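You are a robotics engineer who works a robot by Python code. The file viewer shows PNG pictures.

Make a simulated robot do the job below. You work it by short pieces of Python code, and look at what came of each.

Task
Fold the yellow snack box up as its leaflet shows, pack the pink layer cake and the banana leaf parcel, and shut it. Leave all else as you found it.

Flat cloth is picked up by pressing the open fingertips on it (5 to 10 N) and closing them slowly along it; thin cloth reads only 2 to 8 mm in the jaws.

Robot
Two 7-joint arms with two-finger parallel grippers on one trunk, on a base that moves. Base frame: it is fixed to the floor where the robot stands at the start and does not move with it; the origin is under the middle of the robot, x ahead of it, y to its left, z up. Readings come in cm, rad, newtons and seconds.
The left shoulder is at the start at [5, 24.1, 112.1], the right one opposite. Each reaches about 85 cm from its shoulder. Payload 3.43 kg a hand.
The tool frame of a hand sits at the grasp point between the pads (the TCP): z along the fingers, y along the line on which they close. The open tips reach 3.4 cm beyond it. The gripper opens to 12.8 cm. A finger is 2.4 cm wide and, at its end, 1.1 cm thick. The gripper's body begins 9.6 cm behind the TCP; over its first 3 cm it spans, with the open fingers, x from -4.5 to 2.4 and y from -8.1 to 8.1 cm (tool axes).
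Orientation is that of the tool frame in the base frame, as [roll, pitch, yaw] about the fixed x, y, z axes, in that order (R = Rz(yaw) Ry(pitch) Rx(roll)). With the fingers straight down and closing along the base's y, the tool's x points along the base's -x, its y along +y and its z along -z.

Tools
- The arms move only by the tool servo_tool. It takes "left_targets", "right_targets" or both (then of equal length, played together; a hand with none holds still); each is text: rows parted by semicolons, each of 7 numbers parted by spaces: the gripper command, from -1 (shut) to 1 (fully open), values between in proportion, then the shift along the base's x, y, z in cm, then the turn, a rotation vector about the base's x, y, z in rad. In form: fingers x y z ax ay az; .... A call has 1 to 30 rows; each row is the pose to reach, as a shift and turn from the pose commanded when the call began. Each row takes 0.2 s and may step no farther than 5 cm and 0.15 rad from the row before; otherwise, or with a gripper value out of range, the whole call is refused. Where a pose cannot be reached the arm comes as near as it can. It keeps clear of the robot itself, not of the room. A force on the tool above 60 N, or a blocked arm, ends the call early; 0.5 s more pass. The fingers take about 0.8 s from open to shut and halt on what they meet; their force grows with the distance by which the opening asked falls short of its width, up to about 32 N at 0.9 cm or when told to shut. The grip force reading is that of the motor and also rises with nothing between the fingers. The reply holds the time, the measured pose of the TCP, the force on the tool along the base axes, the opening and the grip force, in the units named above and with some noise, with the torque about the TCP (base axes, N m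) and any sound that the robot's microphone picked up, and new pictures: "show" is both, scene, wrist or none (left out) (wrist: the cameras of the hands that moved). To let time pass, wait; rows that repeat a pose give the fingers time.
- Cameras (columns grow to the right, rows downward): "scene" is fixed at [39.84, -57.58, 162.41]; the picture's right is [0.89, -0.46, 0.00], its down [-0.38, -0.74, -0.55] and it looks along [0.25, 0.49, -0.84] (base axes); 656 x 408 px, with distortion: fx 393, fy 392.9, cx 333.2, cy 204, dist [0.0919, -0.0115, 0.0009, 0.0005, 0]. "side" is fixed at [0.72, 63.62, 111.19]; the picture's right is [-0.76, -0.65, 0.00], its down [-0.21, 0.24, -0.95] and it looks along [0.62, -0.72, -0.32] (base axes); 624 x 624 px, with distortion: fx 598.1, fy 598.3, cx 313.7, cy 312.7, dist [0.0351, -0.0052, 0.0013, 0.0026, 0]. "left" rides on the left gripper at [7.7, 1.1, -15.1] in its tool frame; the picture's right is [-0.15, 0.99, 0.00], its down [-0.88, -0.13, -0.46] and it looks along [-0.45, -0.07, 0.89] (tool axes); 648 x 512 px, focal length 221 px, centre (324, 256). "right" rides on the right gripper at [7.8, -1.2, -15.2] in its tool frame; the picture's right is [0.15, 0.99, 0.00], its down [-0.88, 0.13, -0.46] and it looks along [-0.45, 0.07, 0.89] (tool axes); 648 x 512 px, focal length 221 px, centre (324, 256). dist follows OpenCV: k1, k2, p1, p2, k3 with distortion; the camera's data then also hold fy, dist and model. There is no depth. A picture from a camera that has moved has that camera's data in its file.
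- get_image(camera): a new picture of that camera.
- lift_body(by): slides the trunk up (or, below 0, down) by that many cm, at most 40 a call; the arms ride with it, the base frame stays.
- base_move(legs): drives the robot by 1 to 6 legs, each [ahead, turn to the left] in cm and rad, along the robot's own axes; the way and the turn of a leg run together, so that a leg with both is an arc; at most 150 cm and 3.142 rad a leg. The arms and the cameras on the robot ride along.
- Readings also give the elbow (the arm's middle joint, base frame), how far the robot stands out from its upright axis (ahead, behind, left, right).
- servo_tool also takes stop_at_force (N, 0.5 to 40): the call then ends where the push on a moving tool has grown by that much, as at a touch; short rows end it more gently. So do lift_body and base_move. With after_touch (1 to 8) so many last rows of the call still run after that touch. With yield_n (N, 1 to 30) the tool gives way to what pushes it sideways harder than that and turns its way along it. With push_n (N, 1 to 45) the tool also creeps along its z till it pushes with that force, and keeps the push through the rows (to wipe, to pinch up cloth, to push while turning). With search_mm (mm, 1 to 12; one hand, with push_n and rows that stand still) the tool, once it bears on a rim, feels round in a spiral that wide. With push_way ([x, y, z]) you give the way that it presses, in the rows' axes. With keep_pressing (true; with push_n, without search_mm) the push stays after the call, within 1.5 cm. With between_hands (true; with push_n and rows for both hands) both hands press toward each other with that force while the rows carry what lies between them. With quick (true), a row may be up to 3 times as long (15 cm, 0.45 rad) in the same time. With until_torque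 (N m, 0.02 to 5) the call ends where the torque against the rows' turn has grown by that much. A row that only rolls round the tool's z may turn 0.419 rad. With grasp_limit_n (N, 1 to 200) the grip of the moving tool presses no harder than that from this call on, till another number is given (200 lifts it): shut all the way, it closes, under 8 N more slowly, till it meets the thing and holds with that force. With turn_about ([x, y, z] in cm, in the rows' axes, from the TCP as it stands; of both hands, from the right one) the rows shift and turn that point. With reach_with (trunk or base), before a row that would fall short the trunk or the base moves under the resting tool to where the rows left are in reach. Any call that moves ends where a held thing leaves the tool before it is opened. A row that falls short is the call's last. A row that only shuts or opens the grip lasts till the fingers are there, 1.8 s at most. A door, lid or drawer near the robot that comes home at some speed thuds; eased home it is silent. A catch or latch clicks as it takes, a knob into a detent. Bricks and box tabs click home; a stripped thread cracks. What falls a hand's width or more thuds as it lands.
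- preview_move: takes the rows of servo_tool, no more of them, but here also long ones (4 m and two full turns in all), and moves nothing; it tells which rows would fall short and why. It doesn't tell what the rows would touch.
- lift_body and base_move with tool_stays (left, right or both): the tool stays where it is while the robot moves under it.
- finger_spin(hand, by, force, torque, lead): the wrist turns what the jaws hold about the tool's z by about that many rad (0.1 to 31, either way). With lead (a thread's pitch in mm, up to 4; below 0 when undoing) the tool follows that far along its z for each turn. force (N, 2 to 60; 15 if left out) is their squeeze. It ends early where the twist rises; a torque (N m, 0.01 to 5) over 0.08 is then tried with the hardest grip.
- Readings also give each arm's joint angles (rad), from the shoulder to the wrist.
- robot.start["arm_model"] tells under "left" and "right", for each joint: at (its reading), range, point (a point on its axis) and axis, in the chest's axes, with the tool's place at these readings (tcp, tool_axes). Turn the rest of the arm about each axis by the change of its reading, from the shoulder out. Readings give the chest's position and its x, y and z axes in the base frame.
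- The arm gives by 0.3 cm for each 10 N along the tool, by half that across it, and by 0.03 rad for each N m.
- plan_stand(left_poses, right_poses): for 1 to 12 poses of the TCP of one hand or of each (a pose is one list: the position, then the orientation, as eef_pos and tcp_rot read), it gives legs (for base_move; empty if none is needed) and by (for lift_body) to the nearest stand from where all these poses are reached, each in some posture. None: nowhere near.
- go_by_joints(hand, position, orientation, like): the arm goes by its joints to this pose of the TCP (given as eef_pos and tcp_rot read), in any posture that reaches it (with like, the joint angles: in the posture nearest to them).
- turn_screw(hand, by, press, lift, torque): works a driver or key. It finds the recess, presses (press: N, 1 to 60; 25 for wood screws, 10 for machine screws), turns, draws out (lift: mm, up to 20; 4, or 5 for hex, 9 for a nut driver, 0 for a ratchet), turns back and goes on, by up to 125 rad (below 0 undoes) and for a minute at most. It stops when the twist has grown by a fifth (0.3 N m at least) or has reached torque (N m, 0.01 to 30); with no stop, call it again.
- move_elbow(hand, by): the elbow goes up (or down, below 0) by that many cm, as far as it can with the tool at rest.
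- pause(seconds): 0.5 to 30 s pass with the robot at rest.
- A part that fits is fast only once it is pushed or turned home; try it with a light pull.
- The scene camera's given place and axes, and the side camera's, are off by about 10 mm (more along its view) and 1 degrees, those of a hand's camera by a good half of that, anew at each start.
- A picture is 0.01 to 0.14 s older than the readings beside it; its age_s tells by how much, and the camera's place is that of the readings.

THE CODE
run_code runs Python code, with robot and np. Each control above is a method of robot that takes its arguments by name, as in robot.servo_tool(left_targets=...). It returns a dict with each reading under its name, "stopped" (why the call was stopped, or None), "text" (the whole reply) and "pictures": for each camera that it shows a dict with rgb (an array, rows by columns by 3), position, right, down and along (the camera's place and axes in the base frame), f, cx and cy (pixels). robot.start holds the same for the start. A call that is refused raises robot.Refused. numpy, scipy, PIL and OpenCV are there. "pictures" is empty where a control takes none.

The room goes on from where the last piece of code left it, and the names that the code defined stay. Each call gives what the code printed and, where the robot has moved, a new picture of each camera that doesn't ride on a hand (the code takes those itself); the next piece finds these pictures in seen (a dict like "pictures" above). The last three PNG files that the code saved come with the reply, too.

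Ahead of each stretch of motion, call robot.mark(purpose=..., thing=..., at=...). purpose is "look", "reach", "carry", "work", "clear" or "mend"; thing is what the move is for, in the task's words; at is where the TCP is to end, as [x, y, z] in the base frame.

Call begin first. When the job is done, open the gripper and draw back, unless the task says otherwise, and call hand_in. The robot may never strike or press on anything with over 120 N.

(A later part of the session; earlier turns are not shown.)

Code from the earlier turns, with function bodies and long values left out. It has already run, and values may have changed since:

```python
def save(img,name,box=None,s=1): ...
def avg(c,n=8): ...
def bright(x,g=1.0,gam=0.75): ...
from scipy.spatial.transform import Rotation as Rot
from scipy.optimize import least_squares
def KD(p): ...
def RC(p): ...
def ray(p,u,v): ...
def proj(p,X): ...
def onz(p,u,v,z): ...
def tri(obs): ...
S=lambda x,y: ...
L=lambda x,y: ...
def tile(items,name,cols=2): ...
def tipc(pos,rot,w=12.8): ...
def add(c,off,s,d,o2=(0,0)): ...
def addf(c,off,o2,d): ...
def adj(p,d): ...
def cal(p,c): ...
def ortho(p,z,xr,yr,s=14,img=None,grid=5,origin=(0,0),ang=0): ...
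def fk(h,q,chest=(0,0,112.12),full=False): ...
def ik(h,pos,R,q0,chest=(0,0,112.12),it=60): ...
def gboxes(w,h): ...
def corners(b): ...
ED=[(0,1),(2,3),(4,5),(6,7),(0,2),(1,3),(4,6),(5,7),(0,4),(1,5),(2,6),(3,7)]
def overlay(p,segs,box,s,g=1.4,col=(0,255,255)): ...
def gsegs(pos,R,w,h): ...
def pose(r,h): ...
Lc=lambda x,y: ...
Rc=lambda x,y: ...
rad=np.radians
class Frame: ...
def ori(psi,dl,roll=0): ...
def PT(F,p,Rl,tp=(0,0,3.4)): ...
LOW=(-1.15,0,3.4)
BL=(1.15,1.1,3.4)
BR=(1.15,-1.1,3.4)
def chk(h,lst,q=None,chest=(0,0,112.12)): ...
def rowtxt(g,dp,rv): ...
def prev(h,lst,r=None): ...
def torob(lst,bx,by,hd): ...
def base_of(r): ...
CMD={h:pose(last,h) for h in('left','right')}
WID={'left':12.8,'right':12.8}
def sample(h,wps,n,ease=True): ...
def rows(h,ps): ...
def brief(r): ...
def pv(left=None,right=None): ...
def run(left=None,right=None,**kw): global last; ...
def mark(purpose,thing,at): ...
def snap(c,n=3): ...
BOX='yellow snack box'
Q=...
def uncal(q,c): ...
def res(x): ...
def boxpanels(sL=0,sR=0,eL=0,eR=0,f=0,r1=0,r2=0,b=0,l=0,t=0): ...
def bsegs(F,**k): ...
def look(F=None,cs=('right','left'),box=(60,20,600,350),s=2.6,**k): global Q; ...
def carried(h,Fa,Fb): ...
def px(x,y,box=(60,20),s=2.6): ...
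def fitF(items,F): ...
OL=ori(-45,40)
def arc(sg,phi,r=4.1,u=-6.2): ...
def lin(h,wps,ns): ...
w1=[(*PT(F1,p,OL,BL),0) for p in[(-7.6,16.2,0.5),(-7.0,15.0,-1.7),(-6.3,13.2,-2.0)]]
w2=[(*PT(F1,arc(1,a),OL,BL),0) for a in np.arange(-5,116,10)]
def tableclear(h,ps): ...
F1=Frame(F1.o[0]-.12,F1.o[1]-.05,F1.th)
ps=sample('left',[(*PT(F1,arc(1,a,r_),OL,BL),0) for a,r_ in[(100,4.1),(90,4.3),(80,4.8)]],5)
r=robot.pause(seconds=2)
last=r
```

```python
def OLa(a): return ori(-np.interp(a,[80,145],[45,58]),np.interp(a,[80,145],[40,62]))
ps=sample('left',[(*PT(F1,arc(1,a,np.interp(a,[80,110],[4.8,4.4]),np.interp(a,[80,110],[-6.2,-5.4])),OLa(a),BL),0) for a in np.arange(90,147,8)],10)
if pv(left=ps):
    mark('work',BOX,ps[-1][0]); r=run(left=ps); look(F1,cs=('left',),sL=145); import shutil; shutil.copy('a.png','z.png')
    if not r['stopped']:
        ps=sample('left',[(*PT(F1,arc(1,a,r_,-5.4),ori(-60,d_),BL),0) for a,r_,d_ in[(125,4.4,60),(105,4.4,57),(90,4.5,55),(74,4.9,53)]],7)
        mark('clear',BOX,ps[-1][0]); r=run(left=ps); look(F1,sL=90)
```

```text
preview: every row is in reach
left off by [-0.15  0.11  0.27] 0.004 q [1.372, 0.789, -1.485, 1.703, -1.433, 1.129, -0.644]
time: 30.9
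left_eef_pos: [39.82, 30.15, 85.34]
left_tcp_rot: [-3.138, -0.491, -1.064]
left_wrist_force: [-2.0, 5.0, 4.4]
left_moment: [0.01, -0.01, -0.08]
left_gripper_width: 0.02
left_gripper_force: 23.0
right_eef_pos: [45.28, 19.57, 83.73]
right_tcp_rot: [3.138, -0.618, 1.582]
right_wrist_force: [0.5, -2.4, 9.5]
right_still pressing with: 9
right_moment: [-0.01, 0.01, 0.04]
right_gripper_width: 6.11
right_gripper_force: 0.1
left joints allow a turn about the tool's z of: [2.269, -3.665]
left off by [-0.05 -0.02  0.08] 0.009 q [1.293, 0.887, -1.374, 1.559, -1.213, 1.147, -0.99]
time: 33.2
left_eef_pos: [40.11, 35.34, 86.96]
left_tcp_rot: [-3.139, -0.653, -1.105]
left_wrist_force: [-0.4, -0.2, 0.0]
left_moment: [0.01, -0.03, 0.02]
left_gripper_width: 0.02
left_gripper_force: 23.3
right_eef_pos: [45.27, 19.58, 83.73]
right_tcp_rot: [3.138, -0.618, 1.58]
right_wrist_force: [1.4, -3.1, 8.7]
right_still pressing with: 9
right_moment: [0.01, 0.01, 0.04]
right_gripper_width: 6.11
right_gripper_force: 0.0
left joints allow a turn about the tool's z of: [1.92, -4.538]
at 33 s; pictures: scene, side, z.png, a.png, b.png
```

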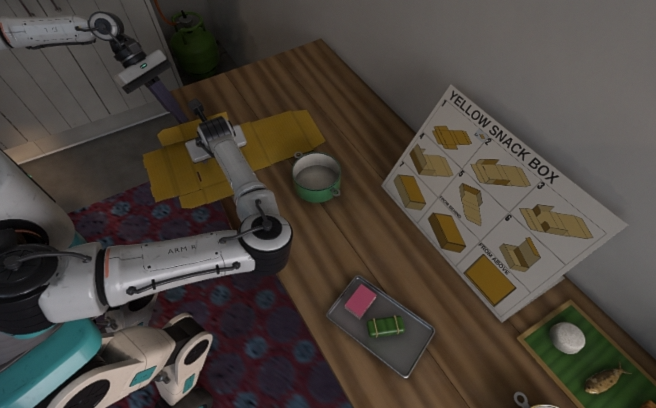

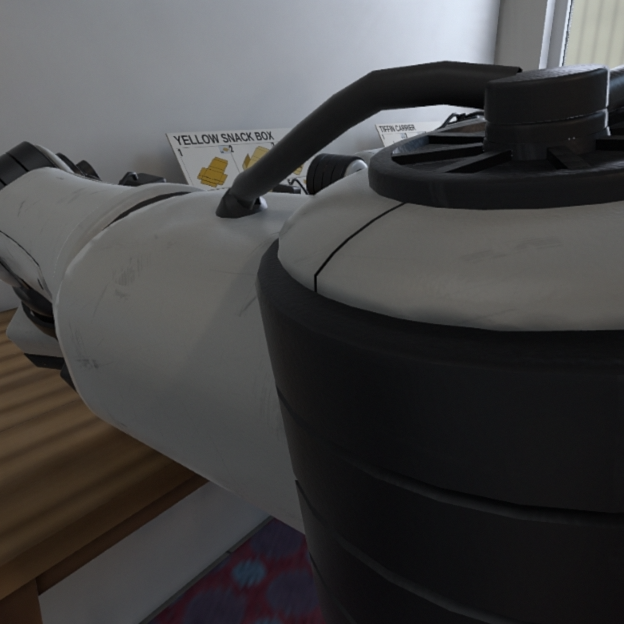

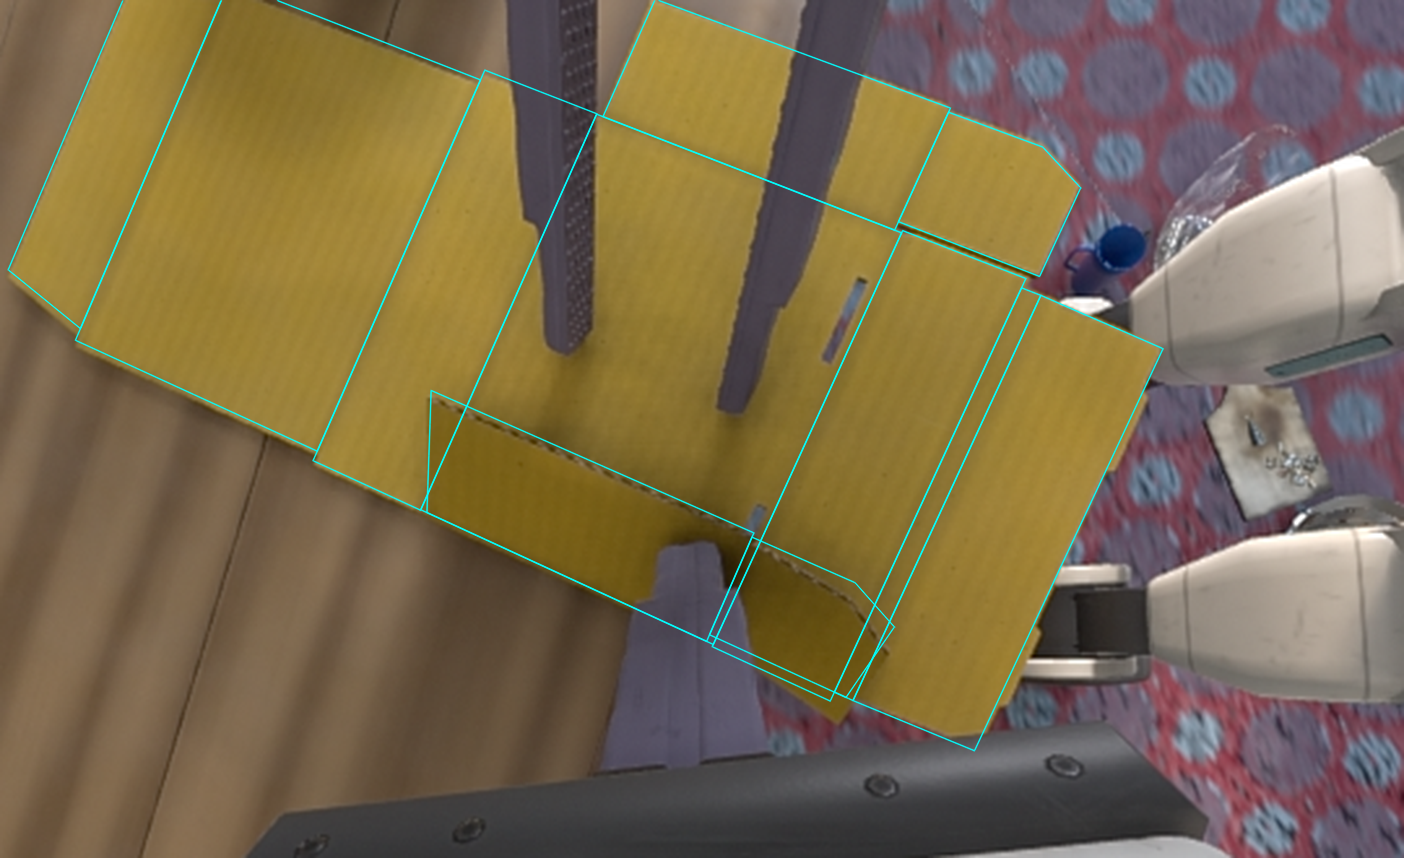

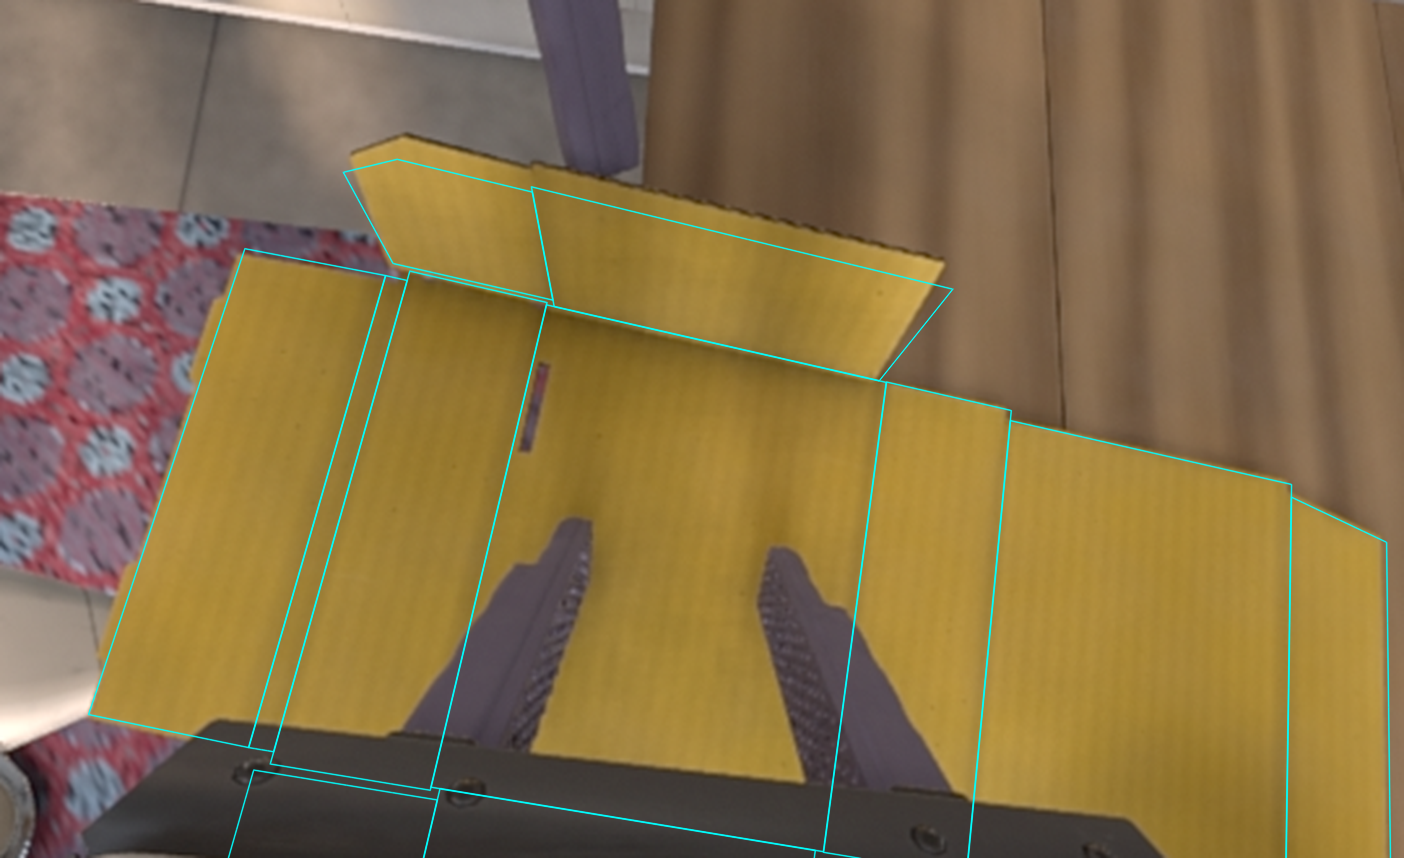

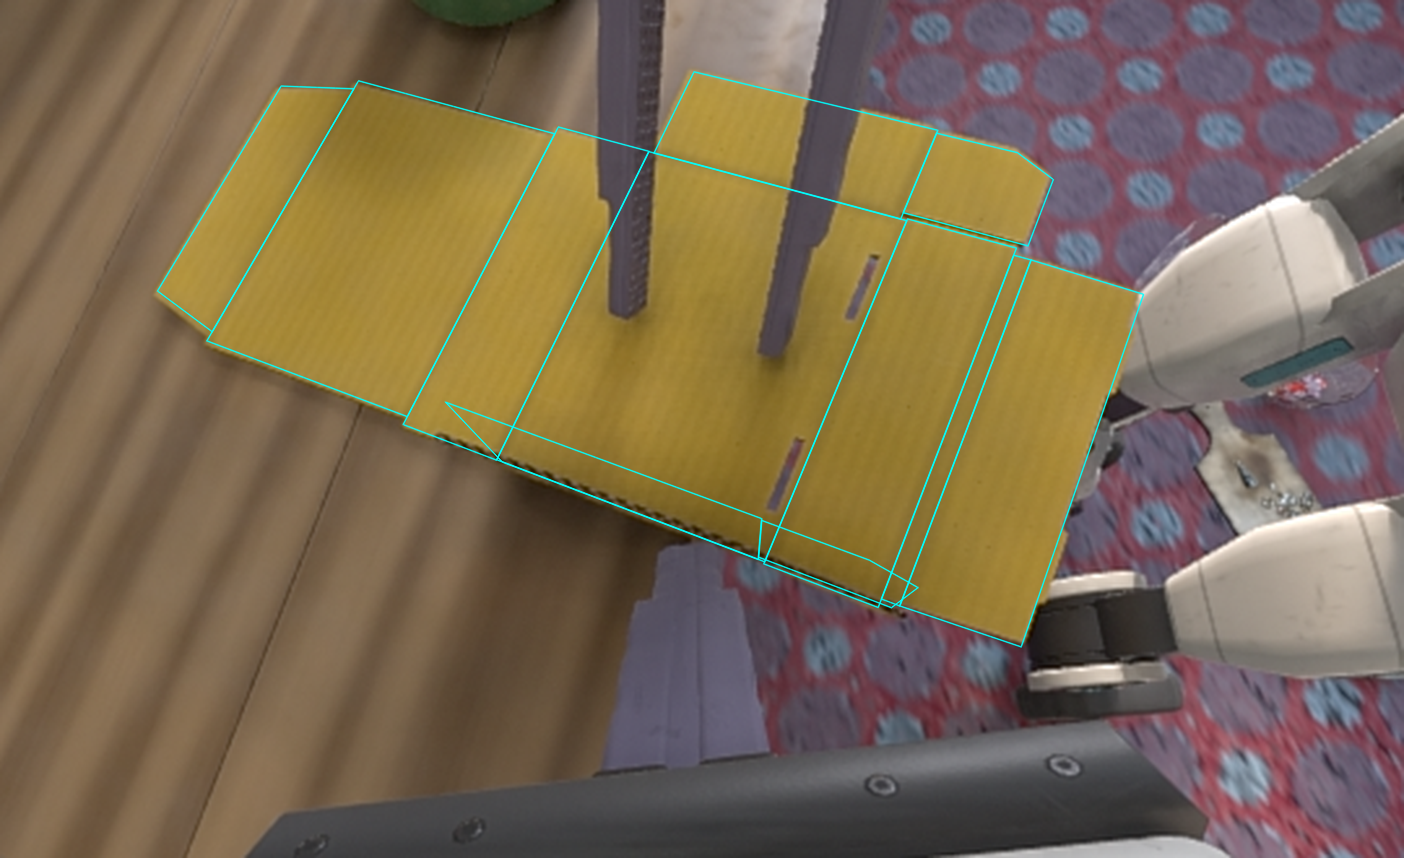

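```python
def fitang(items,F,free,base):
    def rs(a):
        k=dict(base); k.update(dict(zip(free,a))); Pn=boxpanels(**k)
        return np.concatenate([proj(Q[c],F.w(Pn[n][i]))[0]-px(*uv) for c,uv,n,i in items])
    s=least_squares(rs,[base[k] for k in free]); print(dict(zip(free,np.round(s.x,1))),'res',np.round(s.fun,1)); return s.x
fitang([('right',(945,260),'sL',2),('right',(533,163),'sL',3),('left',(436,434),'sL',2)],F1,['sL'],dict(sL=80))
q=snap('left',8); save(bright(q['rgb'],1.5),'a.png',(280,195,380,265),12)
print(F1.l(pose(last,'left')[0]+pose(last,'left')[1]@np.array(BL)))
r=robot.get_image(camera='left'); print(r.keys(),r['text'])
```

```text
{'sL': np.float64(78.0)} res [ 3.6  0.3  2.7 -1.7 -0.6 -2.2]
[-5.454 10.419  4.806]
dict_keys(['stopped', 'text', 'taken', 'pictures']) taken
at 33 s; pictures: a.png
```

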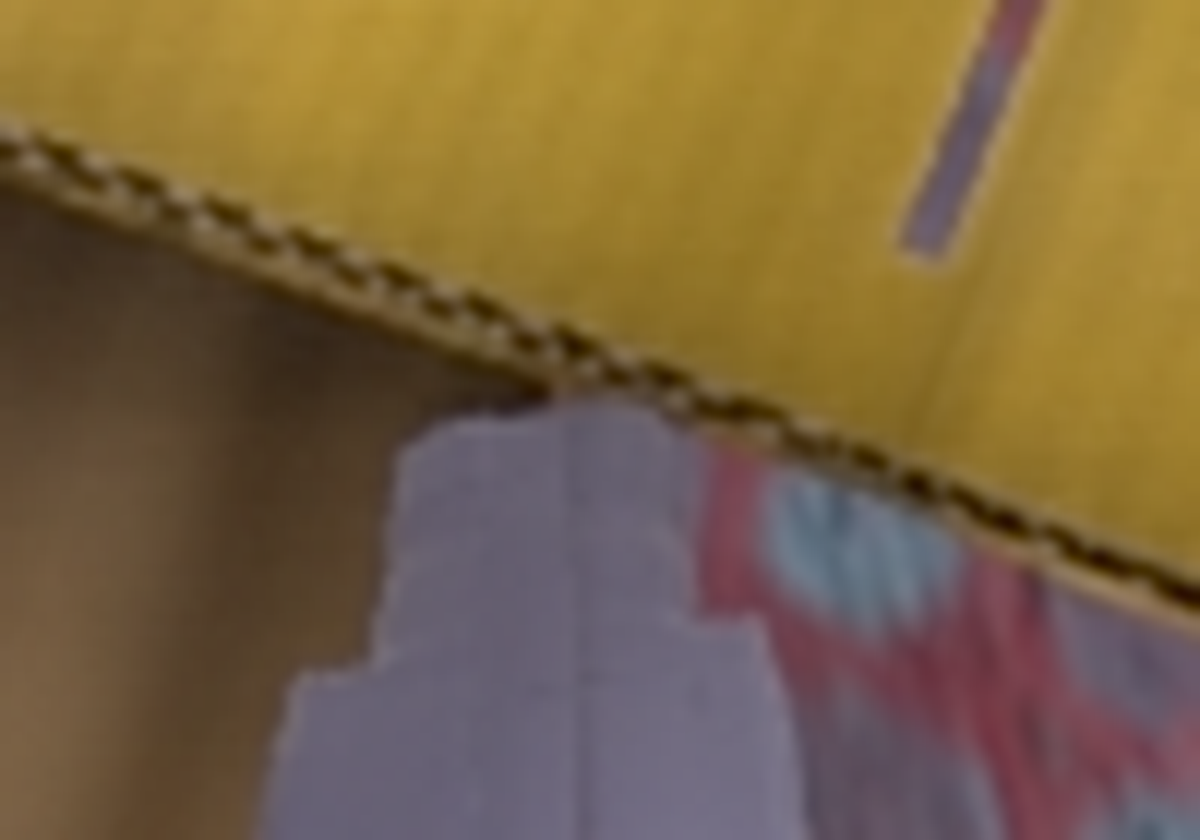

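```python
OHL=ori(-70,55); ORr=ori(62,45)
p0,R0=pose(last,'right'); CMD['right']=(p0,R0)
Lp=sample('left',[(*PT(F1,(-5,11,7.8),ori(-62,54),BL),1),(*PT(F1,(-1,7,7.5),OHL,LOW),4.5),(*PT(F1,(2.6,2.2,4),OHL,LOW),4.5),(*PT(F1,(3,1.5,0.55),OHL,LOW),4.5)],15)
Rp=sample('right',[(p0+[0,-.3,2.5],R0,6),(*PT(F1,(-3,-10,4),ori(72,50),BR),0),(*PT(F1,(-5,-16.2,1),ORr,BR),0)],15)
R2=[(*PT(F1,p,ORr,BR),0) for p in[(-4.7,-15.2,-1.6),(-4.2,-13.3,-2.0)]]
def ORa(a): return ori(62,np.interp(a,[70,140],[45,62]))
R3=[(*PT(F1,arc(-1,a,4.3,-4.2),ORa(a),BR),0) for a in np.arange(-5,146,10)]
ok=pv(Lp,Rp); pv(right=[Rp[-1]]+R2+R3[::3])
if ok:
    mark('reach',BOX,Lp[-1][0]); r=run(Lp,Rp); look(F1,sL=76)
```

```text
preview: right hand would fall short: row 15 (row 15: joint 4 at its end (1 is at the shoulder); short by 1.1 cm and 0.017 rad; the last pose is in reach with the trunk moved by 5.0 cm; with reach_with the robot looks for a place from which the rows are in reach)
preview: right hand would fall short: row 1 (row 1: joint 4 at its end (1 is at the shoulder); short by 0.8 cm and 0.017 rad; another posture of the arm reaches the last pose; with reach_with the robot looks for a place from which the rows are in reach)
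at 33 s; pictures: scene, side
```

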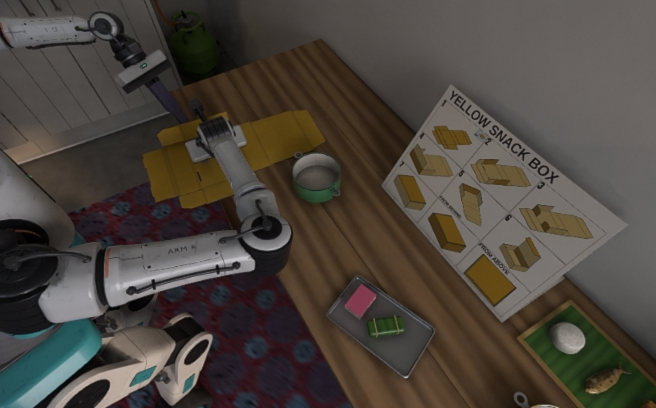

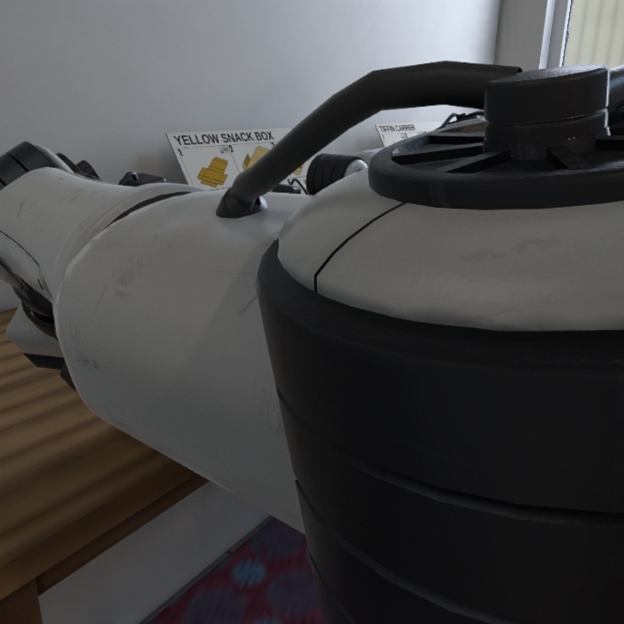

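```python
ORr=ori(84,45)
Rp=sample('right',[(p0+[0,-.3,2.5],R0,6),(*PT(F1,(-3,-10,4),ori(88,50),BR),0),(*PT(F1,(-5.2,-16.2,1),ORr,BR),0)],15)
R2=[(*PT(F1,p,ORr,BR),0) for p in[(-5,-15.2,-1.5),(-4.6,-13.3,-1.8)]]
def ORa(a): return ori(84,np.interp(a,[70,140],[45,62]))
R3=[(*PT(F1,arc(-1,a,4.3,-4.6),ORa(a),BR),0) for a in np.arange(-5,146,10)]
ok=pv(Lp,Rp) and pv(right=[Rp[-1]]+R2+R3[:10:3])
if ok:
    mark('reach',BOX,Lp[-1][0]); r=run(Lp,Rp)
    if not r['stopped']:
        p,R=CMD['left']; mark('work',BOX,p-[0,0,.5]); r=run(left=[(p-[0,0,.2],R,4.5),(p-[0,0,.4],R,4.5),(p-[0,0,.4],R,4.5)],push_n=10,push_way=[0,0,-1],keep_pressing=True)
    look(F1,sL=76)
```

```text
preview: every row is in reach
preview: every row is in reach
left off by [ 0.03 -0.05 -0.03] 0.005 q [1.321, 0.44, -1.435, 1.244, -1.276, 1.168, -1.025]
right off by [ 0.1  -0.12 -0.44] 0.009 q [1.025, 1.302, -1.529, 2.358, -2.162, 0.565, 0.195]
time: 36.7
left_eef_pos: [48.19, 23.76, 84.11]
left_tcp_rot: [3.139, -0.612, -1.276]
left_wrist_force: [-0.7, -0.2, 0.0]
left_moment: [-0.02, -0.02, 0.02]
left_gripper_width: 4.5
left_gripper_force: 0.2
right_eef_pos: [40.04, 2.12, 82.3]
right_tcp_rot: [-3.14, -0.778, 1.419]
right_wrist_force: [-0.5, -1.3, 0.6]
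right_moment: [-0.01, 0.01, 0.03]
right_gripper_width: 0.0
right_gripper_force: 25.2
left joints allow a turn about the tool's z of: [1.92, -4.538]
right joints allow a turn about the tool's z of: [2.967, -3.84]
left off by [-0.11  0.08 -0.09] 0.011 q [1.311, 0.44, -1.433, 1.236, -1.274, 1.161, -1.038]
time: 37.5
left_eef_pos: [48.05, 23.89, 83.65]
left_tcp_rot: [-3.14, -0.621, -1.278]
left_wrist_force: [-3.0, 1.2, 11.7]
left_still pressing with: 10
left_moment: [-0.09, 0.05, -0.01]
left_gripper_width: 4.49
left_gripper_force: 0.0
right_eef_pos: [40.01, 2.13, 82.34]
right_tcp_rot: [3.142, -0.778, 1.421]
right_wrist_force: [0.2, 0.0, -0.2]
right_moment: [0.03, 0.0, -0.01]
right_gripper_width: 0.0
right_gripper_force: 25.1
left joints allow a turn about the tool's z of: [1.92, -4.538]
at 38 s; pictures: scene, side, a.png, b.png
```

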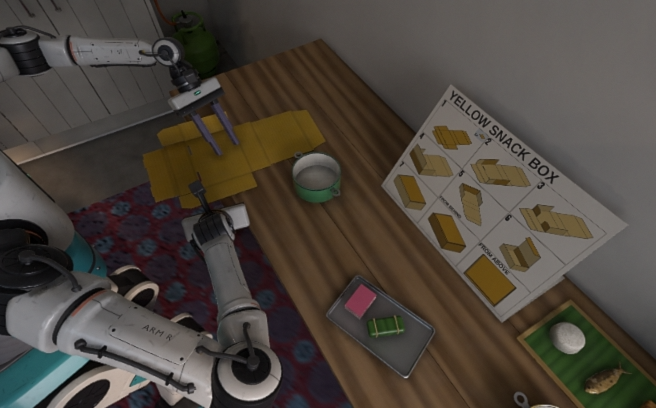

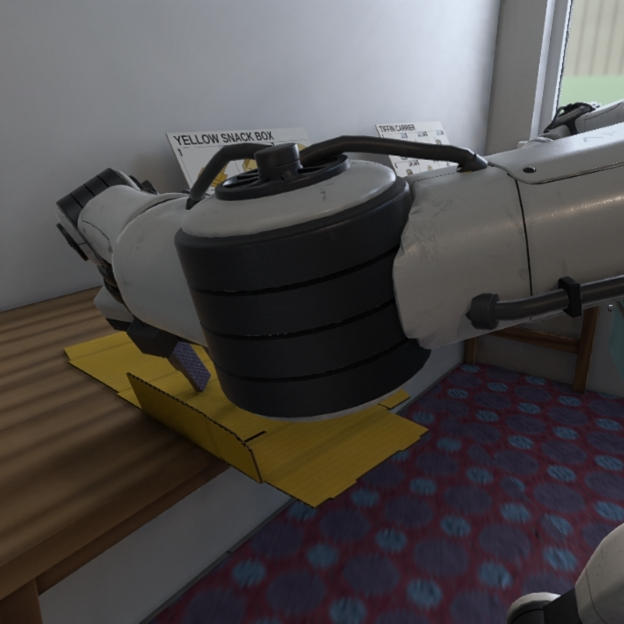

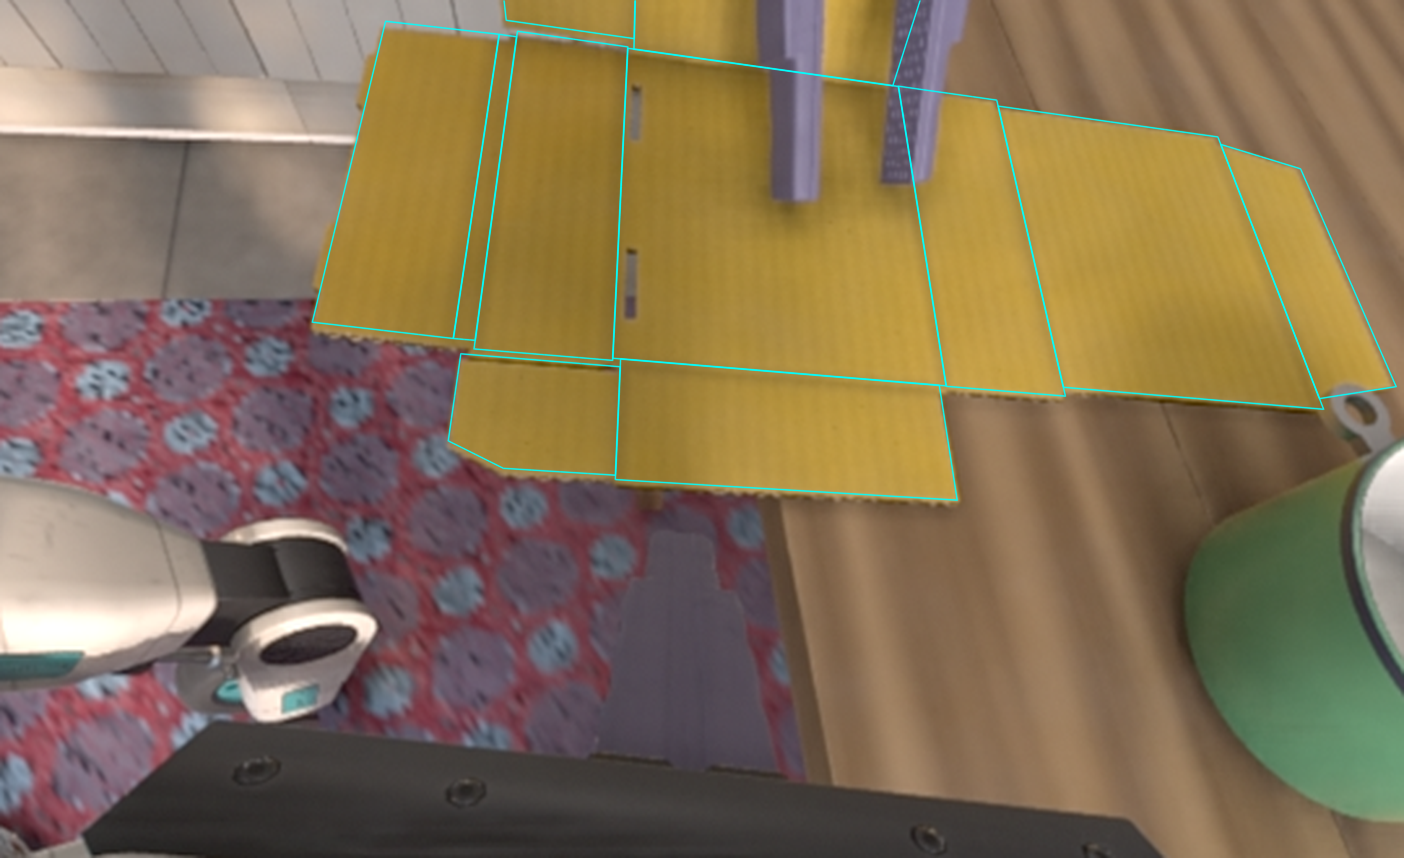

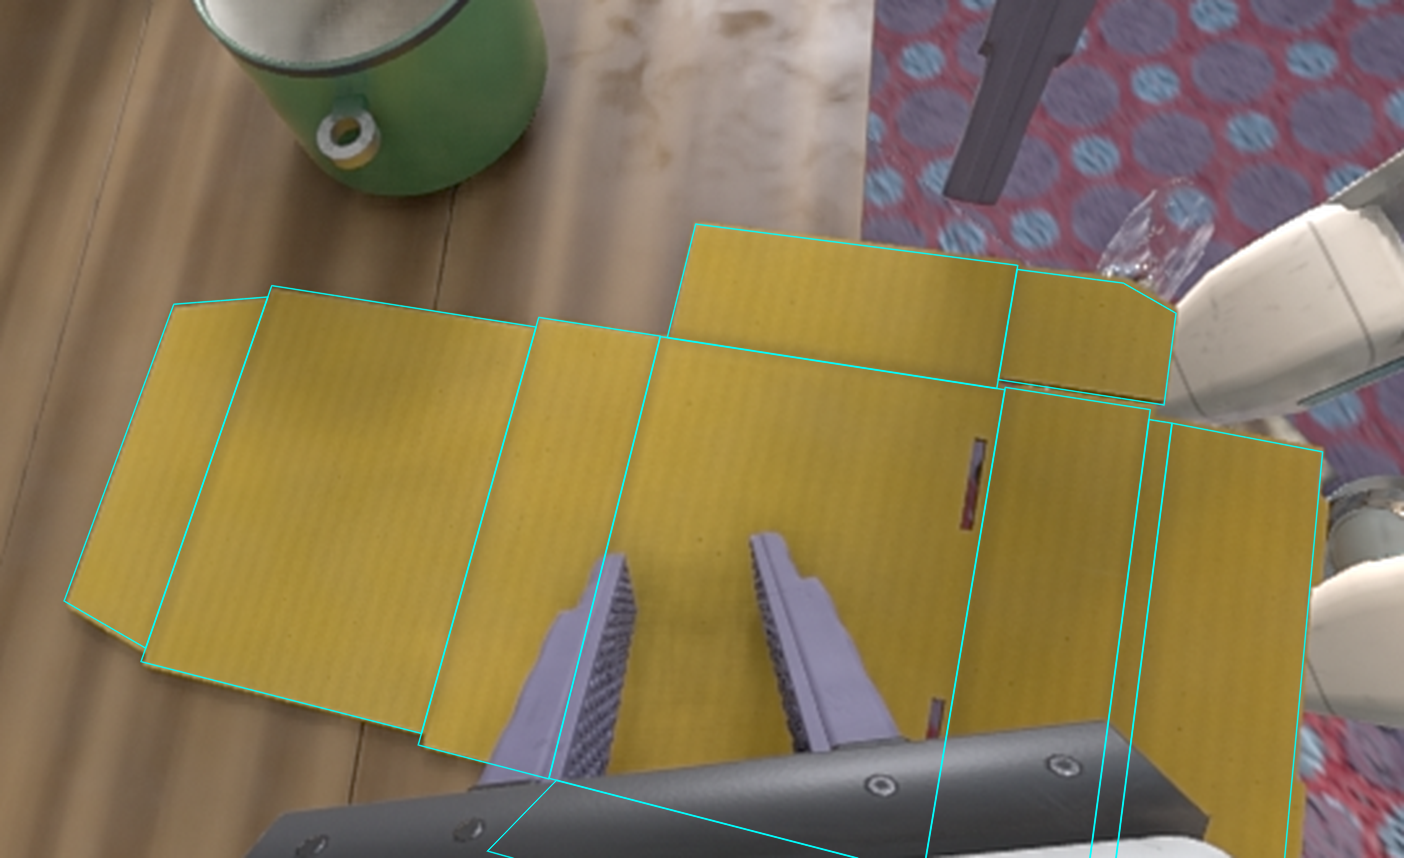

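```python
q=snap('side',6)
im=overlay(q,bsegs(F1,sL=76),(100,350,300,510),7,1.6); save(im,'a.png')
for s_ in(65,70,76,82,90): print(s_,(proj(q,F1.w(boxpanels(sL=s_)['sL'][2]))[0]-[100,350])*7)
save(overlay(Q['right'],bsegs(F1,sL=76),(230,0,430,80),7,1.2),'b.png')
```

```text
65 [144.79  181.374]
70 [170.067 161.443]
76 [201.545 140.467]
82 [233.889 122.894]
90 [277.661 105.019]
at 38 s; pictures: a.png, b.png
```

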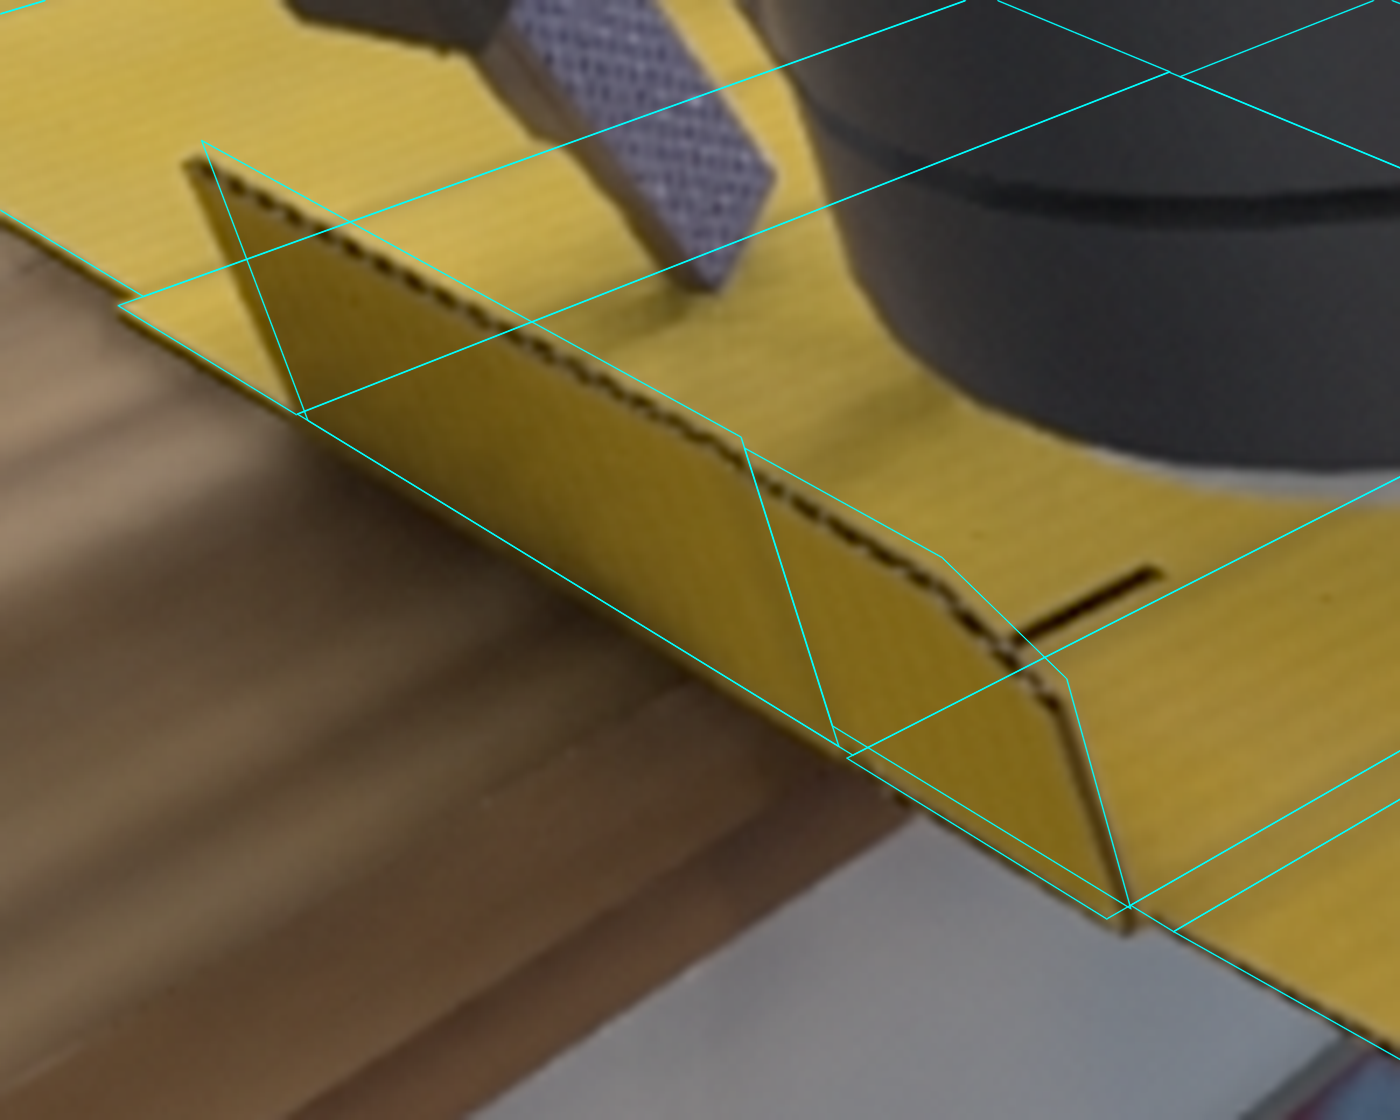

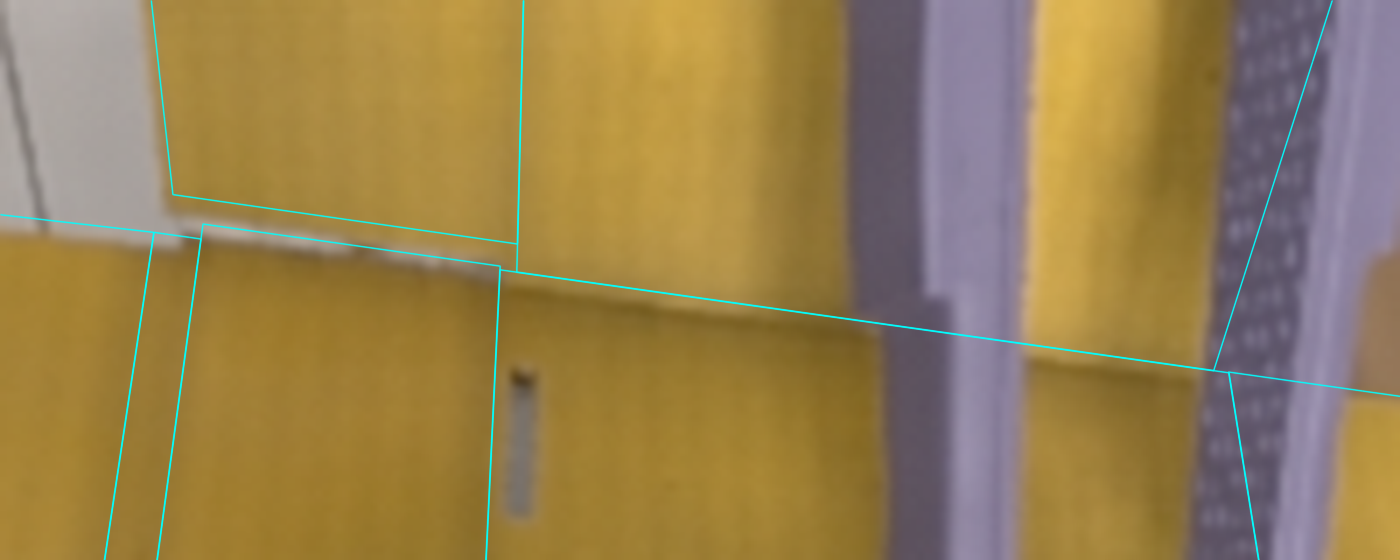

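```python
def boxpanels(sL=0,sR=0,eL=0,eR=0,f=0,r1=0,r2=0,b=0,l=0,t=0):
    Pn={}
    Pn['floor']=np.array([[-6.8,-9.2,0],[6.8,-9.2,0],[6.8,9.2,0],[-6.8,9.2,0]])
    for nm,sg,s,e in(('L',1,sL,eL),('R',-1,sR,eR)):
        s,e=rad(s),rad(e); up=np.array([0,sg*np.cos(s),np.sin(s)]); nin=np.array([0,-sg*np.sin(s),np.cos(s)]); o=np.array([0,sg*9.2,0]); U=np.array([1.,0,0])
        Pn['s'+nm]=np.array([o-6.55*U,o+6.55*U,o+6.55*U+5.2*up,o-6.55*U+5.2*up])
        d=-U*np.cos(e)+nin*np.sin(e); o2=o-6.55*U
        Pn['e'+nm]=np.array([o2+a*d+h*up for a,h in[(0,.27),(5.95,.27),(5.95,4.05),(3.95,5.02),(0,5.02)]])
    def chain(u0,sg,items):
        o=np.array([u0,0,0.]);a=0;V=np.array([0,1.,0])
        for nm,da,Ln,w0,w1 in items:
            a+=rad(da); d=np.array([sg*np.cos(a),0,np.sin(a)]); Pn[nm]=np.array([o-w0*V,o+w0*V,o+Ln*d+w1*V,o+Ln*d-w1*V]); o=o+Ln*d
    chain(-6.8,-1,[('front',f,5.27,9.2,9.2),('rim',r1,.7,8.8,8.8),('inner',r2,5.13,8.8,8.6)])
    chain(6.8,1,[('back',b,5.4,9.12,9.12),('lid',l,12.7,8.67,8.67),('flap',t,4.5,8.1,7.03)])
    return Pn
ZT=80.1; F1=Frame(F1.o[0],F1.o[1],F1.th)
def arc(sg,phi,r=4.1,u=-6.2): return (u,sg*(9.2+r*np.cos(rad(phi))),r*np.sin(rad(phi)))
R3=[(*PT(F1,arc(-1,a,4.3,-4.6),ORa(a),BR),0) for a in np.linspace(-5,147,16)]
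ps=lin('right',[R2,R3],[4,17]); print(tableclear('right',ps))
if pv(right=ps):
    mark('work',BOX,ps[-1][0]); r=run(right=ps); look(F1,sL=75,sR=144)
```

```text
1.44
preview: every row is in reach
right off by [-0.06 -0.27  0.11] 0.004 q [1.323, 0.719, -1.51, 2.089, -1.969, 1.122, 0.414]
time: 42.2
left_eef_pos: [48.28, 23.88, 83.63]
left_tcp_rot: [-3.138, -0.617, -1.284]
left_wrist_force: [1.3, 3.8, 9.9]
left_still pressing with: 10
left_moment: [-0.02, 0.04, -0.12]
left_gripper_width: 4.5
left_gripper_force: 0.1
right_eef_pos: [41.12, 13.13, 85.01]
right_tcp_rot: [-3.138, -0.486, 1.412]
right_wrist_force: [-1.2, -7.3, 7.4]
right_moment: [-0.03, 0.01, 0.01]
right_gripper_width: 0.0
right_gripper_force: 25.0
right joints allow a turn about the tool's z of: [3.316, -3.84]
at 43 s; pictures: scene, side, a.png, b.png
```

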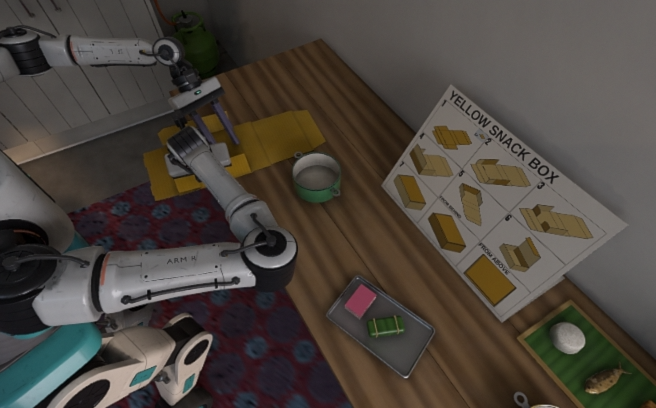

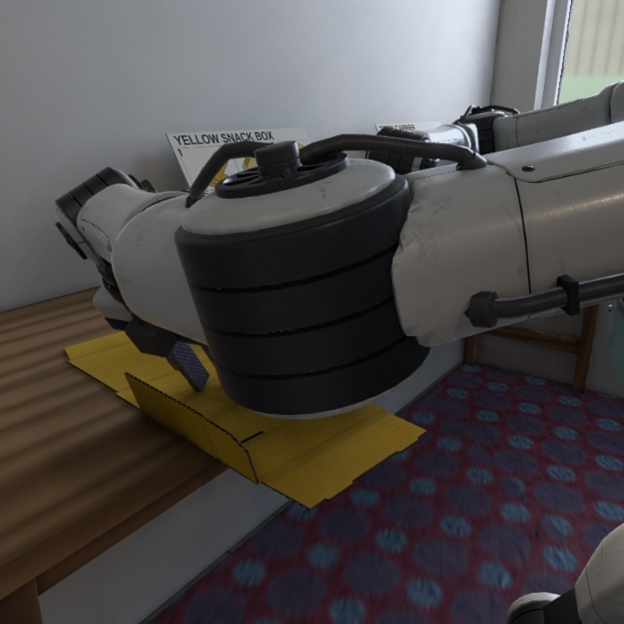

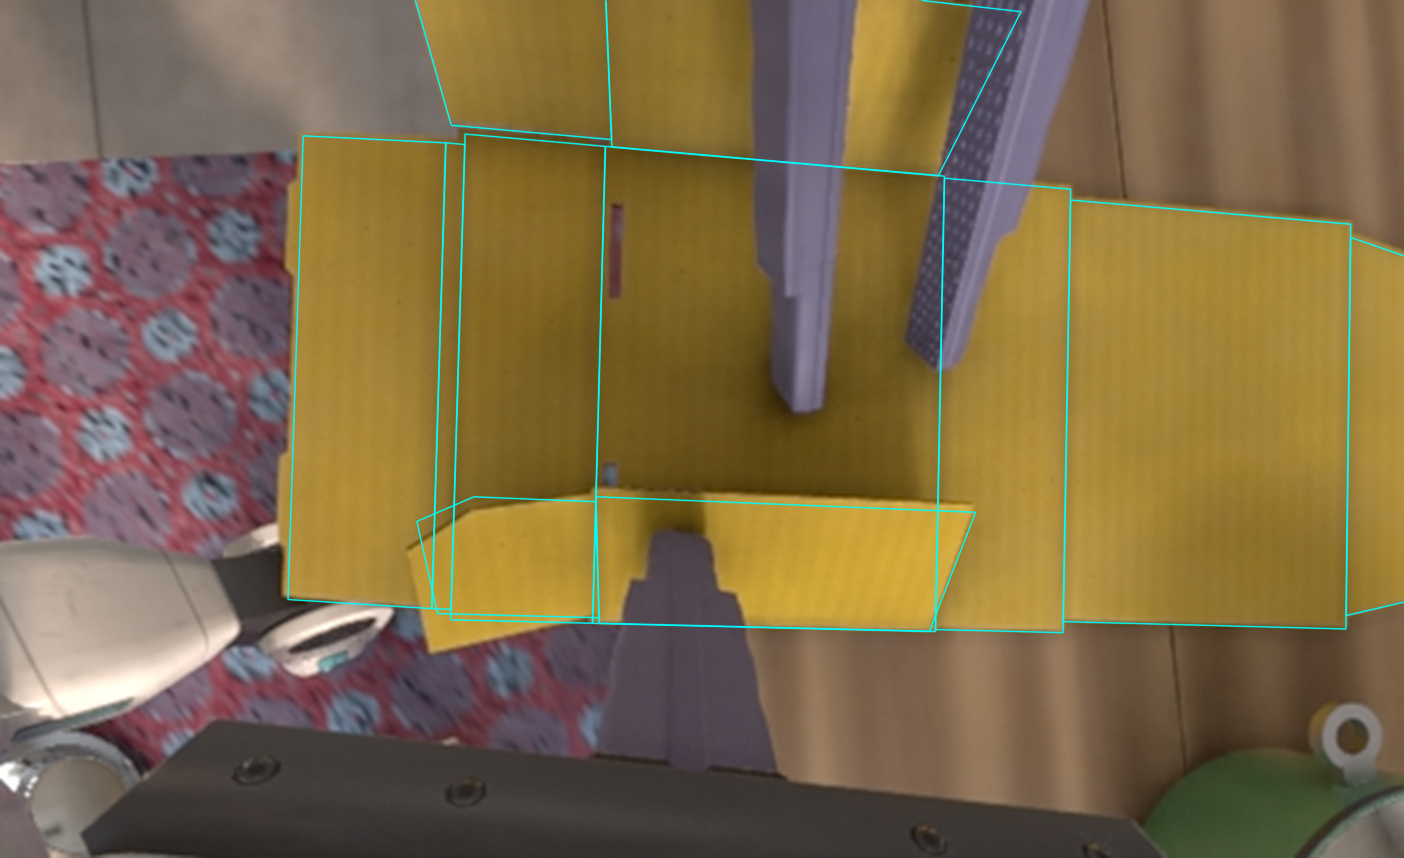

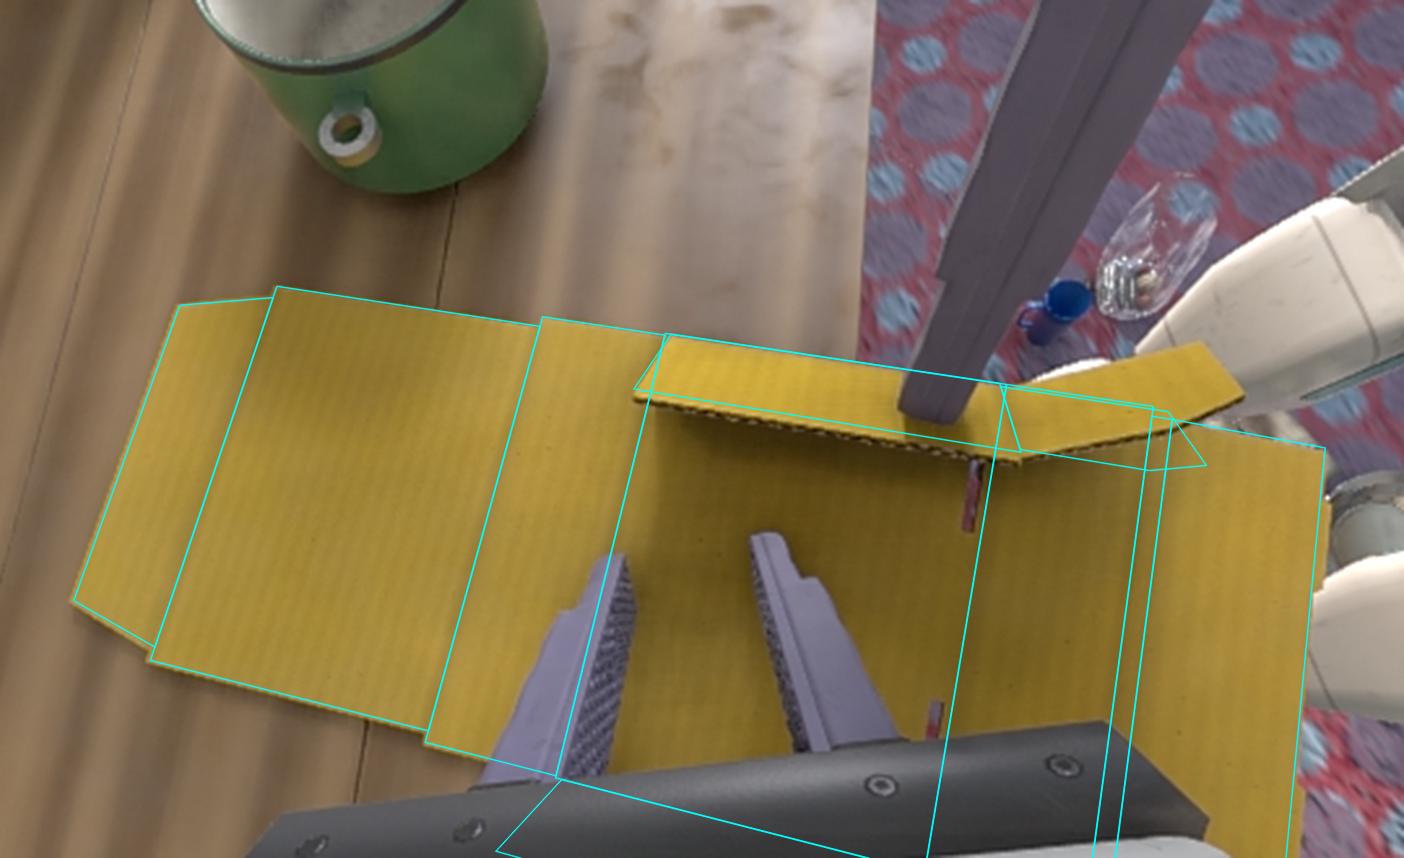

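```python
def ori2(cam,tdir,tilt):
    a=rad(tdir); return Rot.from_rotvec(rad(tilt)*np.array([np.sin(a),-np.cos(a),0])).as_matrix()@ori(cam,90)
def fpts(w=0):
    out=[]
    for b in gboxes(w,'left')[:4]:
        c=corners(b); out+=[np.linspace(c[i],c[j],25) for i,j in ED]
    return np.concatenate(out)-[0,0,3.4]
def earpos(sg,e,s,Rl,r=4.0,h=1.5):
    s,e=rad(s),rad(e); U=np.array([1.,0,0]); up=np.array([0,sg*np.cos(s),np.sin(s)]); nin=np.array([0,-sg*np.sin(s),np.cos(s)]); o=np.array([-6.55,sg*9.2,0])
    d=-U*np.cos(e)+nin*np.sin(e); n=-(U*np.sin(e)+nin*np.cos(e))
    Pp=fpts()@Rl.T+r*d+h*up; m=(Pp@d<5.95)&(Pp@up<5.02)&(Pp@up>.27)
    return o+r*d+h*up+n*(0.1-(Pp[m]@n).min())
OER=ori2(80,45,14); print(OER[:,2])
for e in(-20,0,30,60,90,120,150): print(e,earpos(-1,e,77,OER))
w=[(*PT(F1,arc(-1,a,4.3,-4.6),ori(84,d_),BR),0) for a,d_ in[(125,62),(105,62),(85,63),(66,65)]]+[(*PT(F1,(-10.0,-13.2,2.0),OER),0)]
ps=sample('right',w,11)
if pv(right=ps):
    mark('reach',BOX,ps[-1][0]); r=run(right=ps); look(F1,sL=75,sR=77)
```

```text
[ 0.171  0.171 -0.97 ]
-20 [ -9.6   -12.767   0.716]
0 [-10.55  -11.138   1.092]
30 [-10.82   -8.949   1.597]
60 [-10.022  -6.99    2.05 ]
90 [-7.908 -5.64   2.361]
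120 [-5.883 -5.412  2.414]
150 [-3.941 -6.146  2.245]
preview: every row is in reach
right off by [-0.11  0.05 -0.43] 0.006 q [1.426, 0.532, -1.592, 2.278, -1.967, 1.545, 0.829]
time: 46.6
left_eef_pos: [48.29, 23.88, 83.63]
left_tcp_rot: [-3.138, -0.62, -1.28]
left_wrist_force: [-0.1, 3.1, 10.1]
left_still pressing with: 10
left_moment: [-0.04, 0.06, -0.09]
left_gripper_width: 4.5
left_gripper_force: 0.1
right_eef_pos: [33.99, 8.33, 84.97]
right_tcp_rot: [3.005, -0.199, 1.356]
right_wrist_force: [0.0, -1.0, -0.8]
right_moment: [0.01, -0.02, -0.02]
right_gripper_width: 0.0
right_gripper_force: 24.6
right joints allow a turn about the tool's z of: [2.443, -4.014]
at 47 s; pictures: scene, side, a.png, b.png
```

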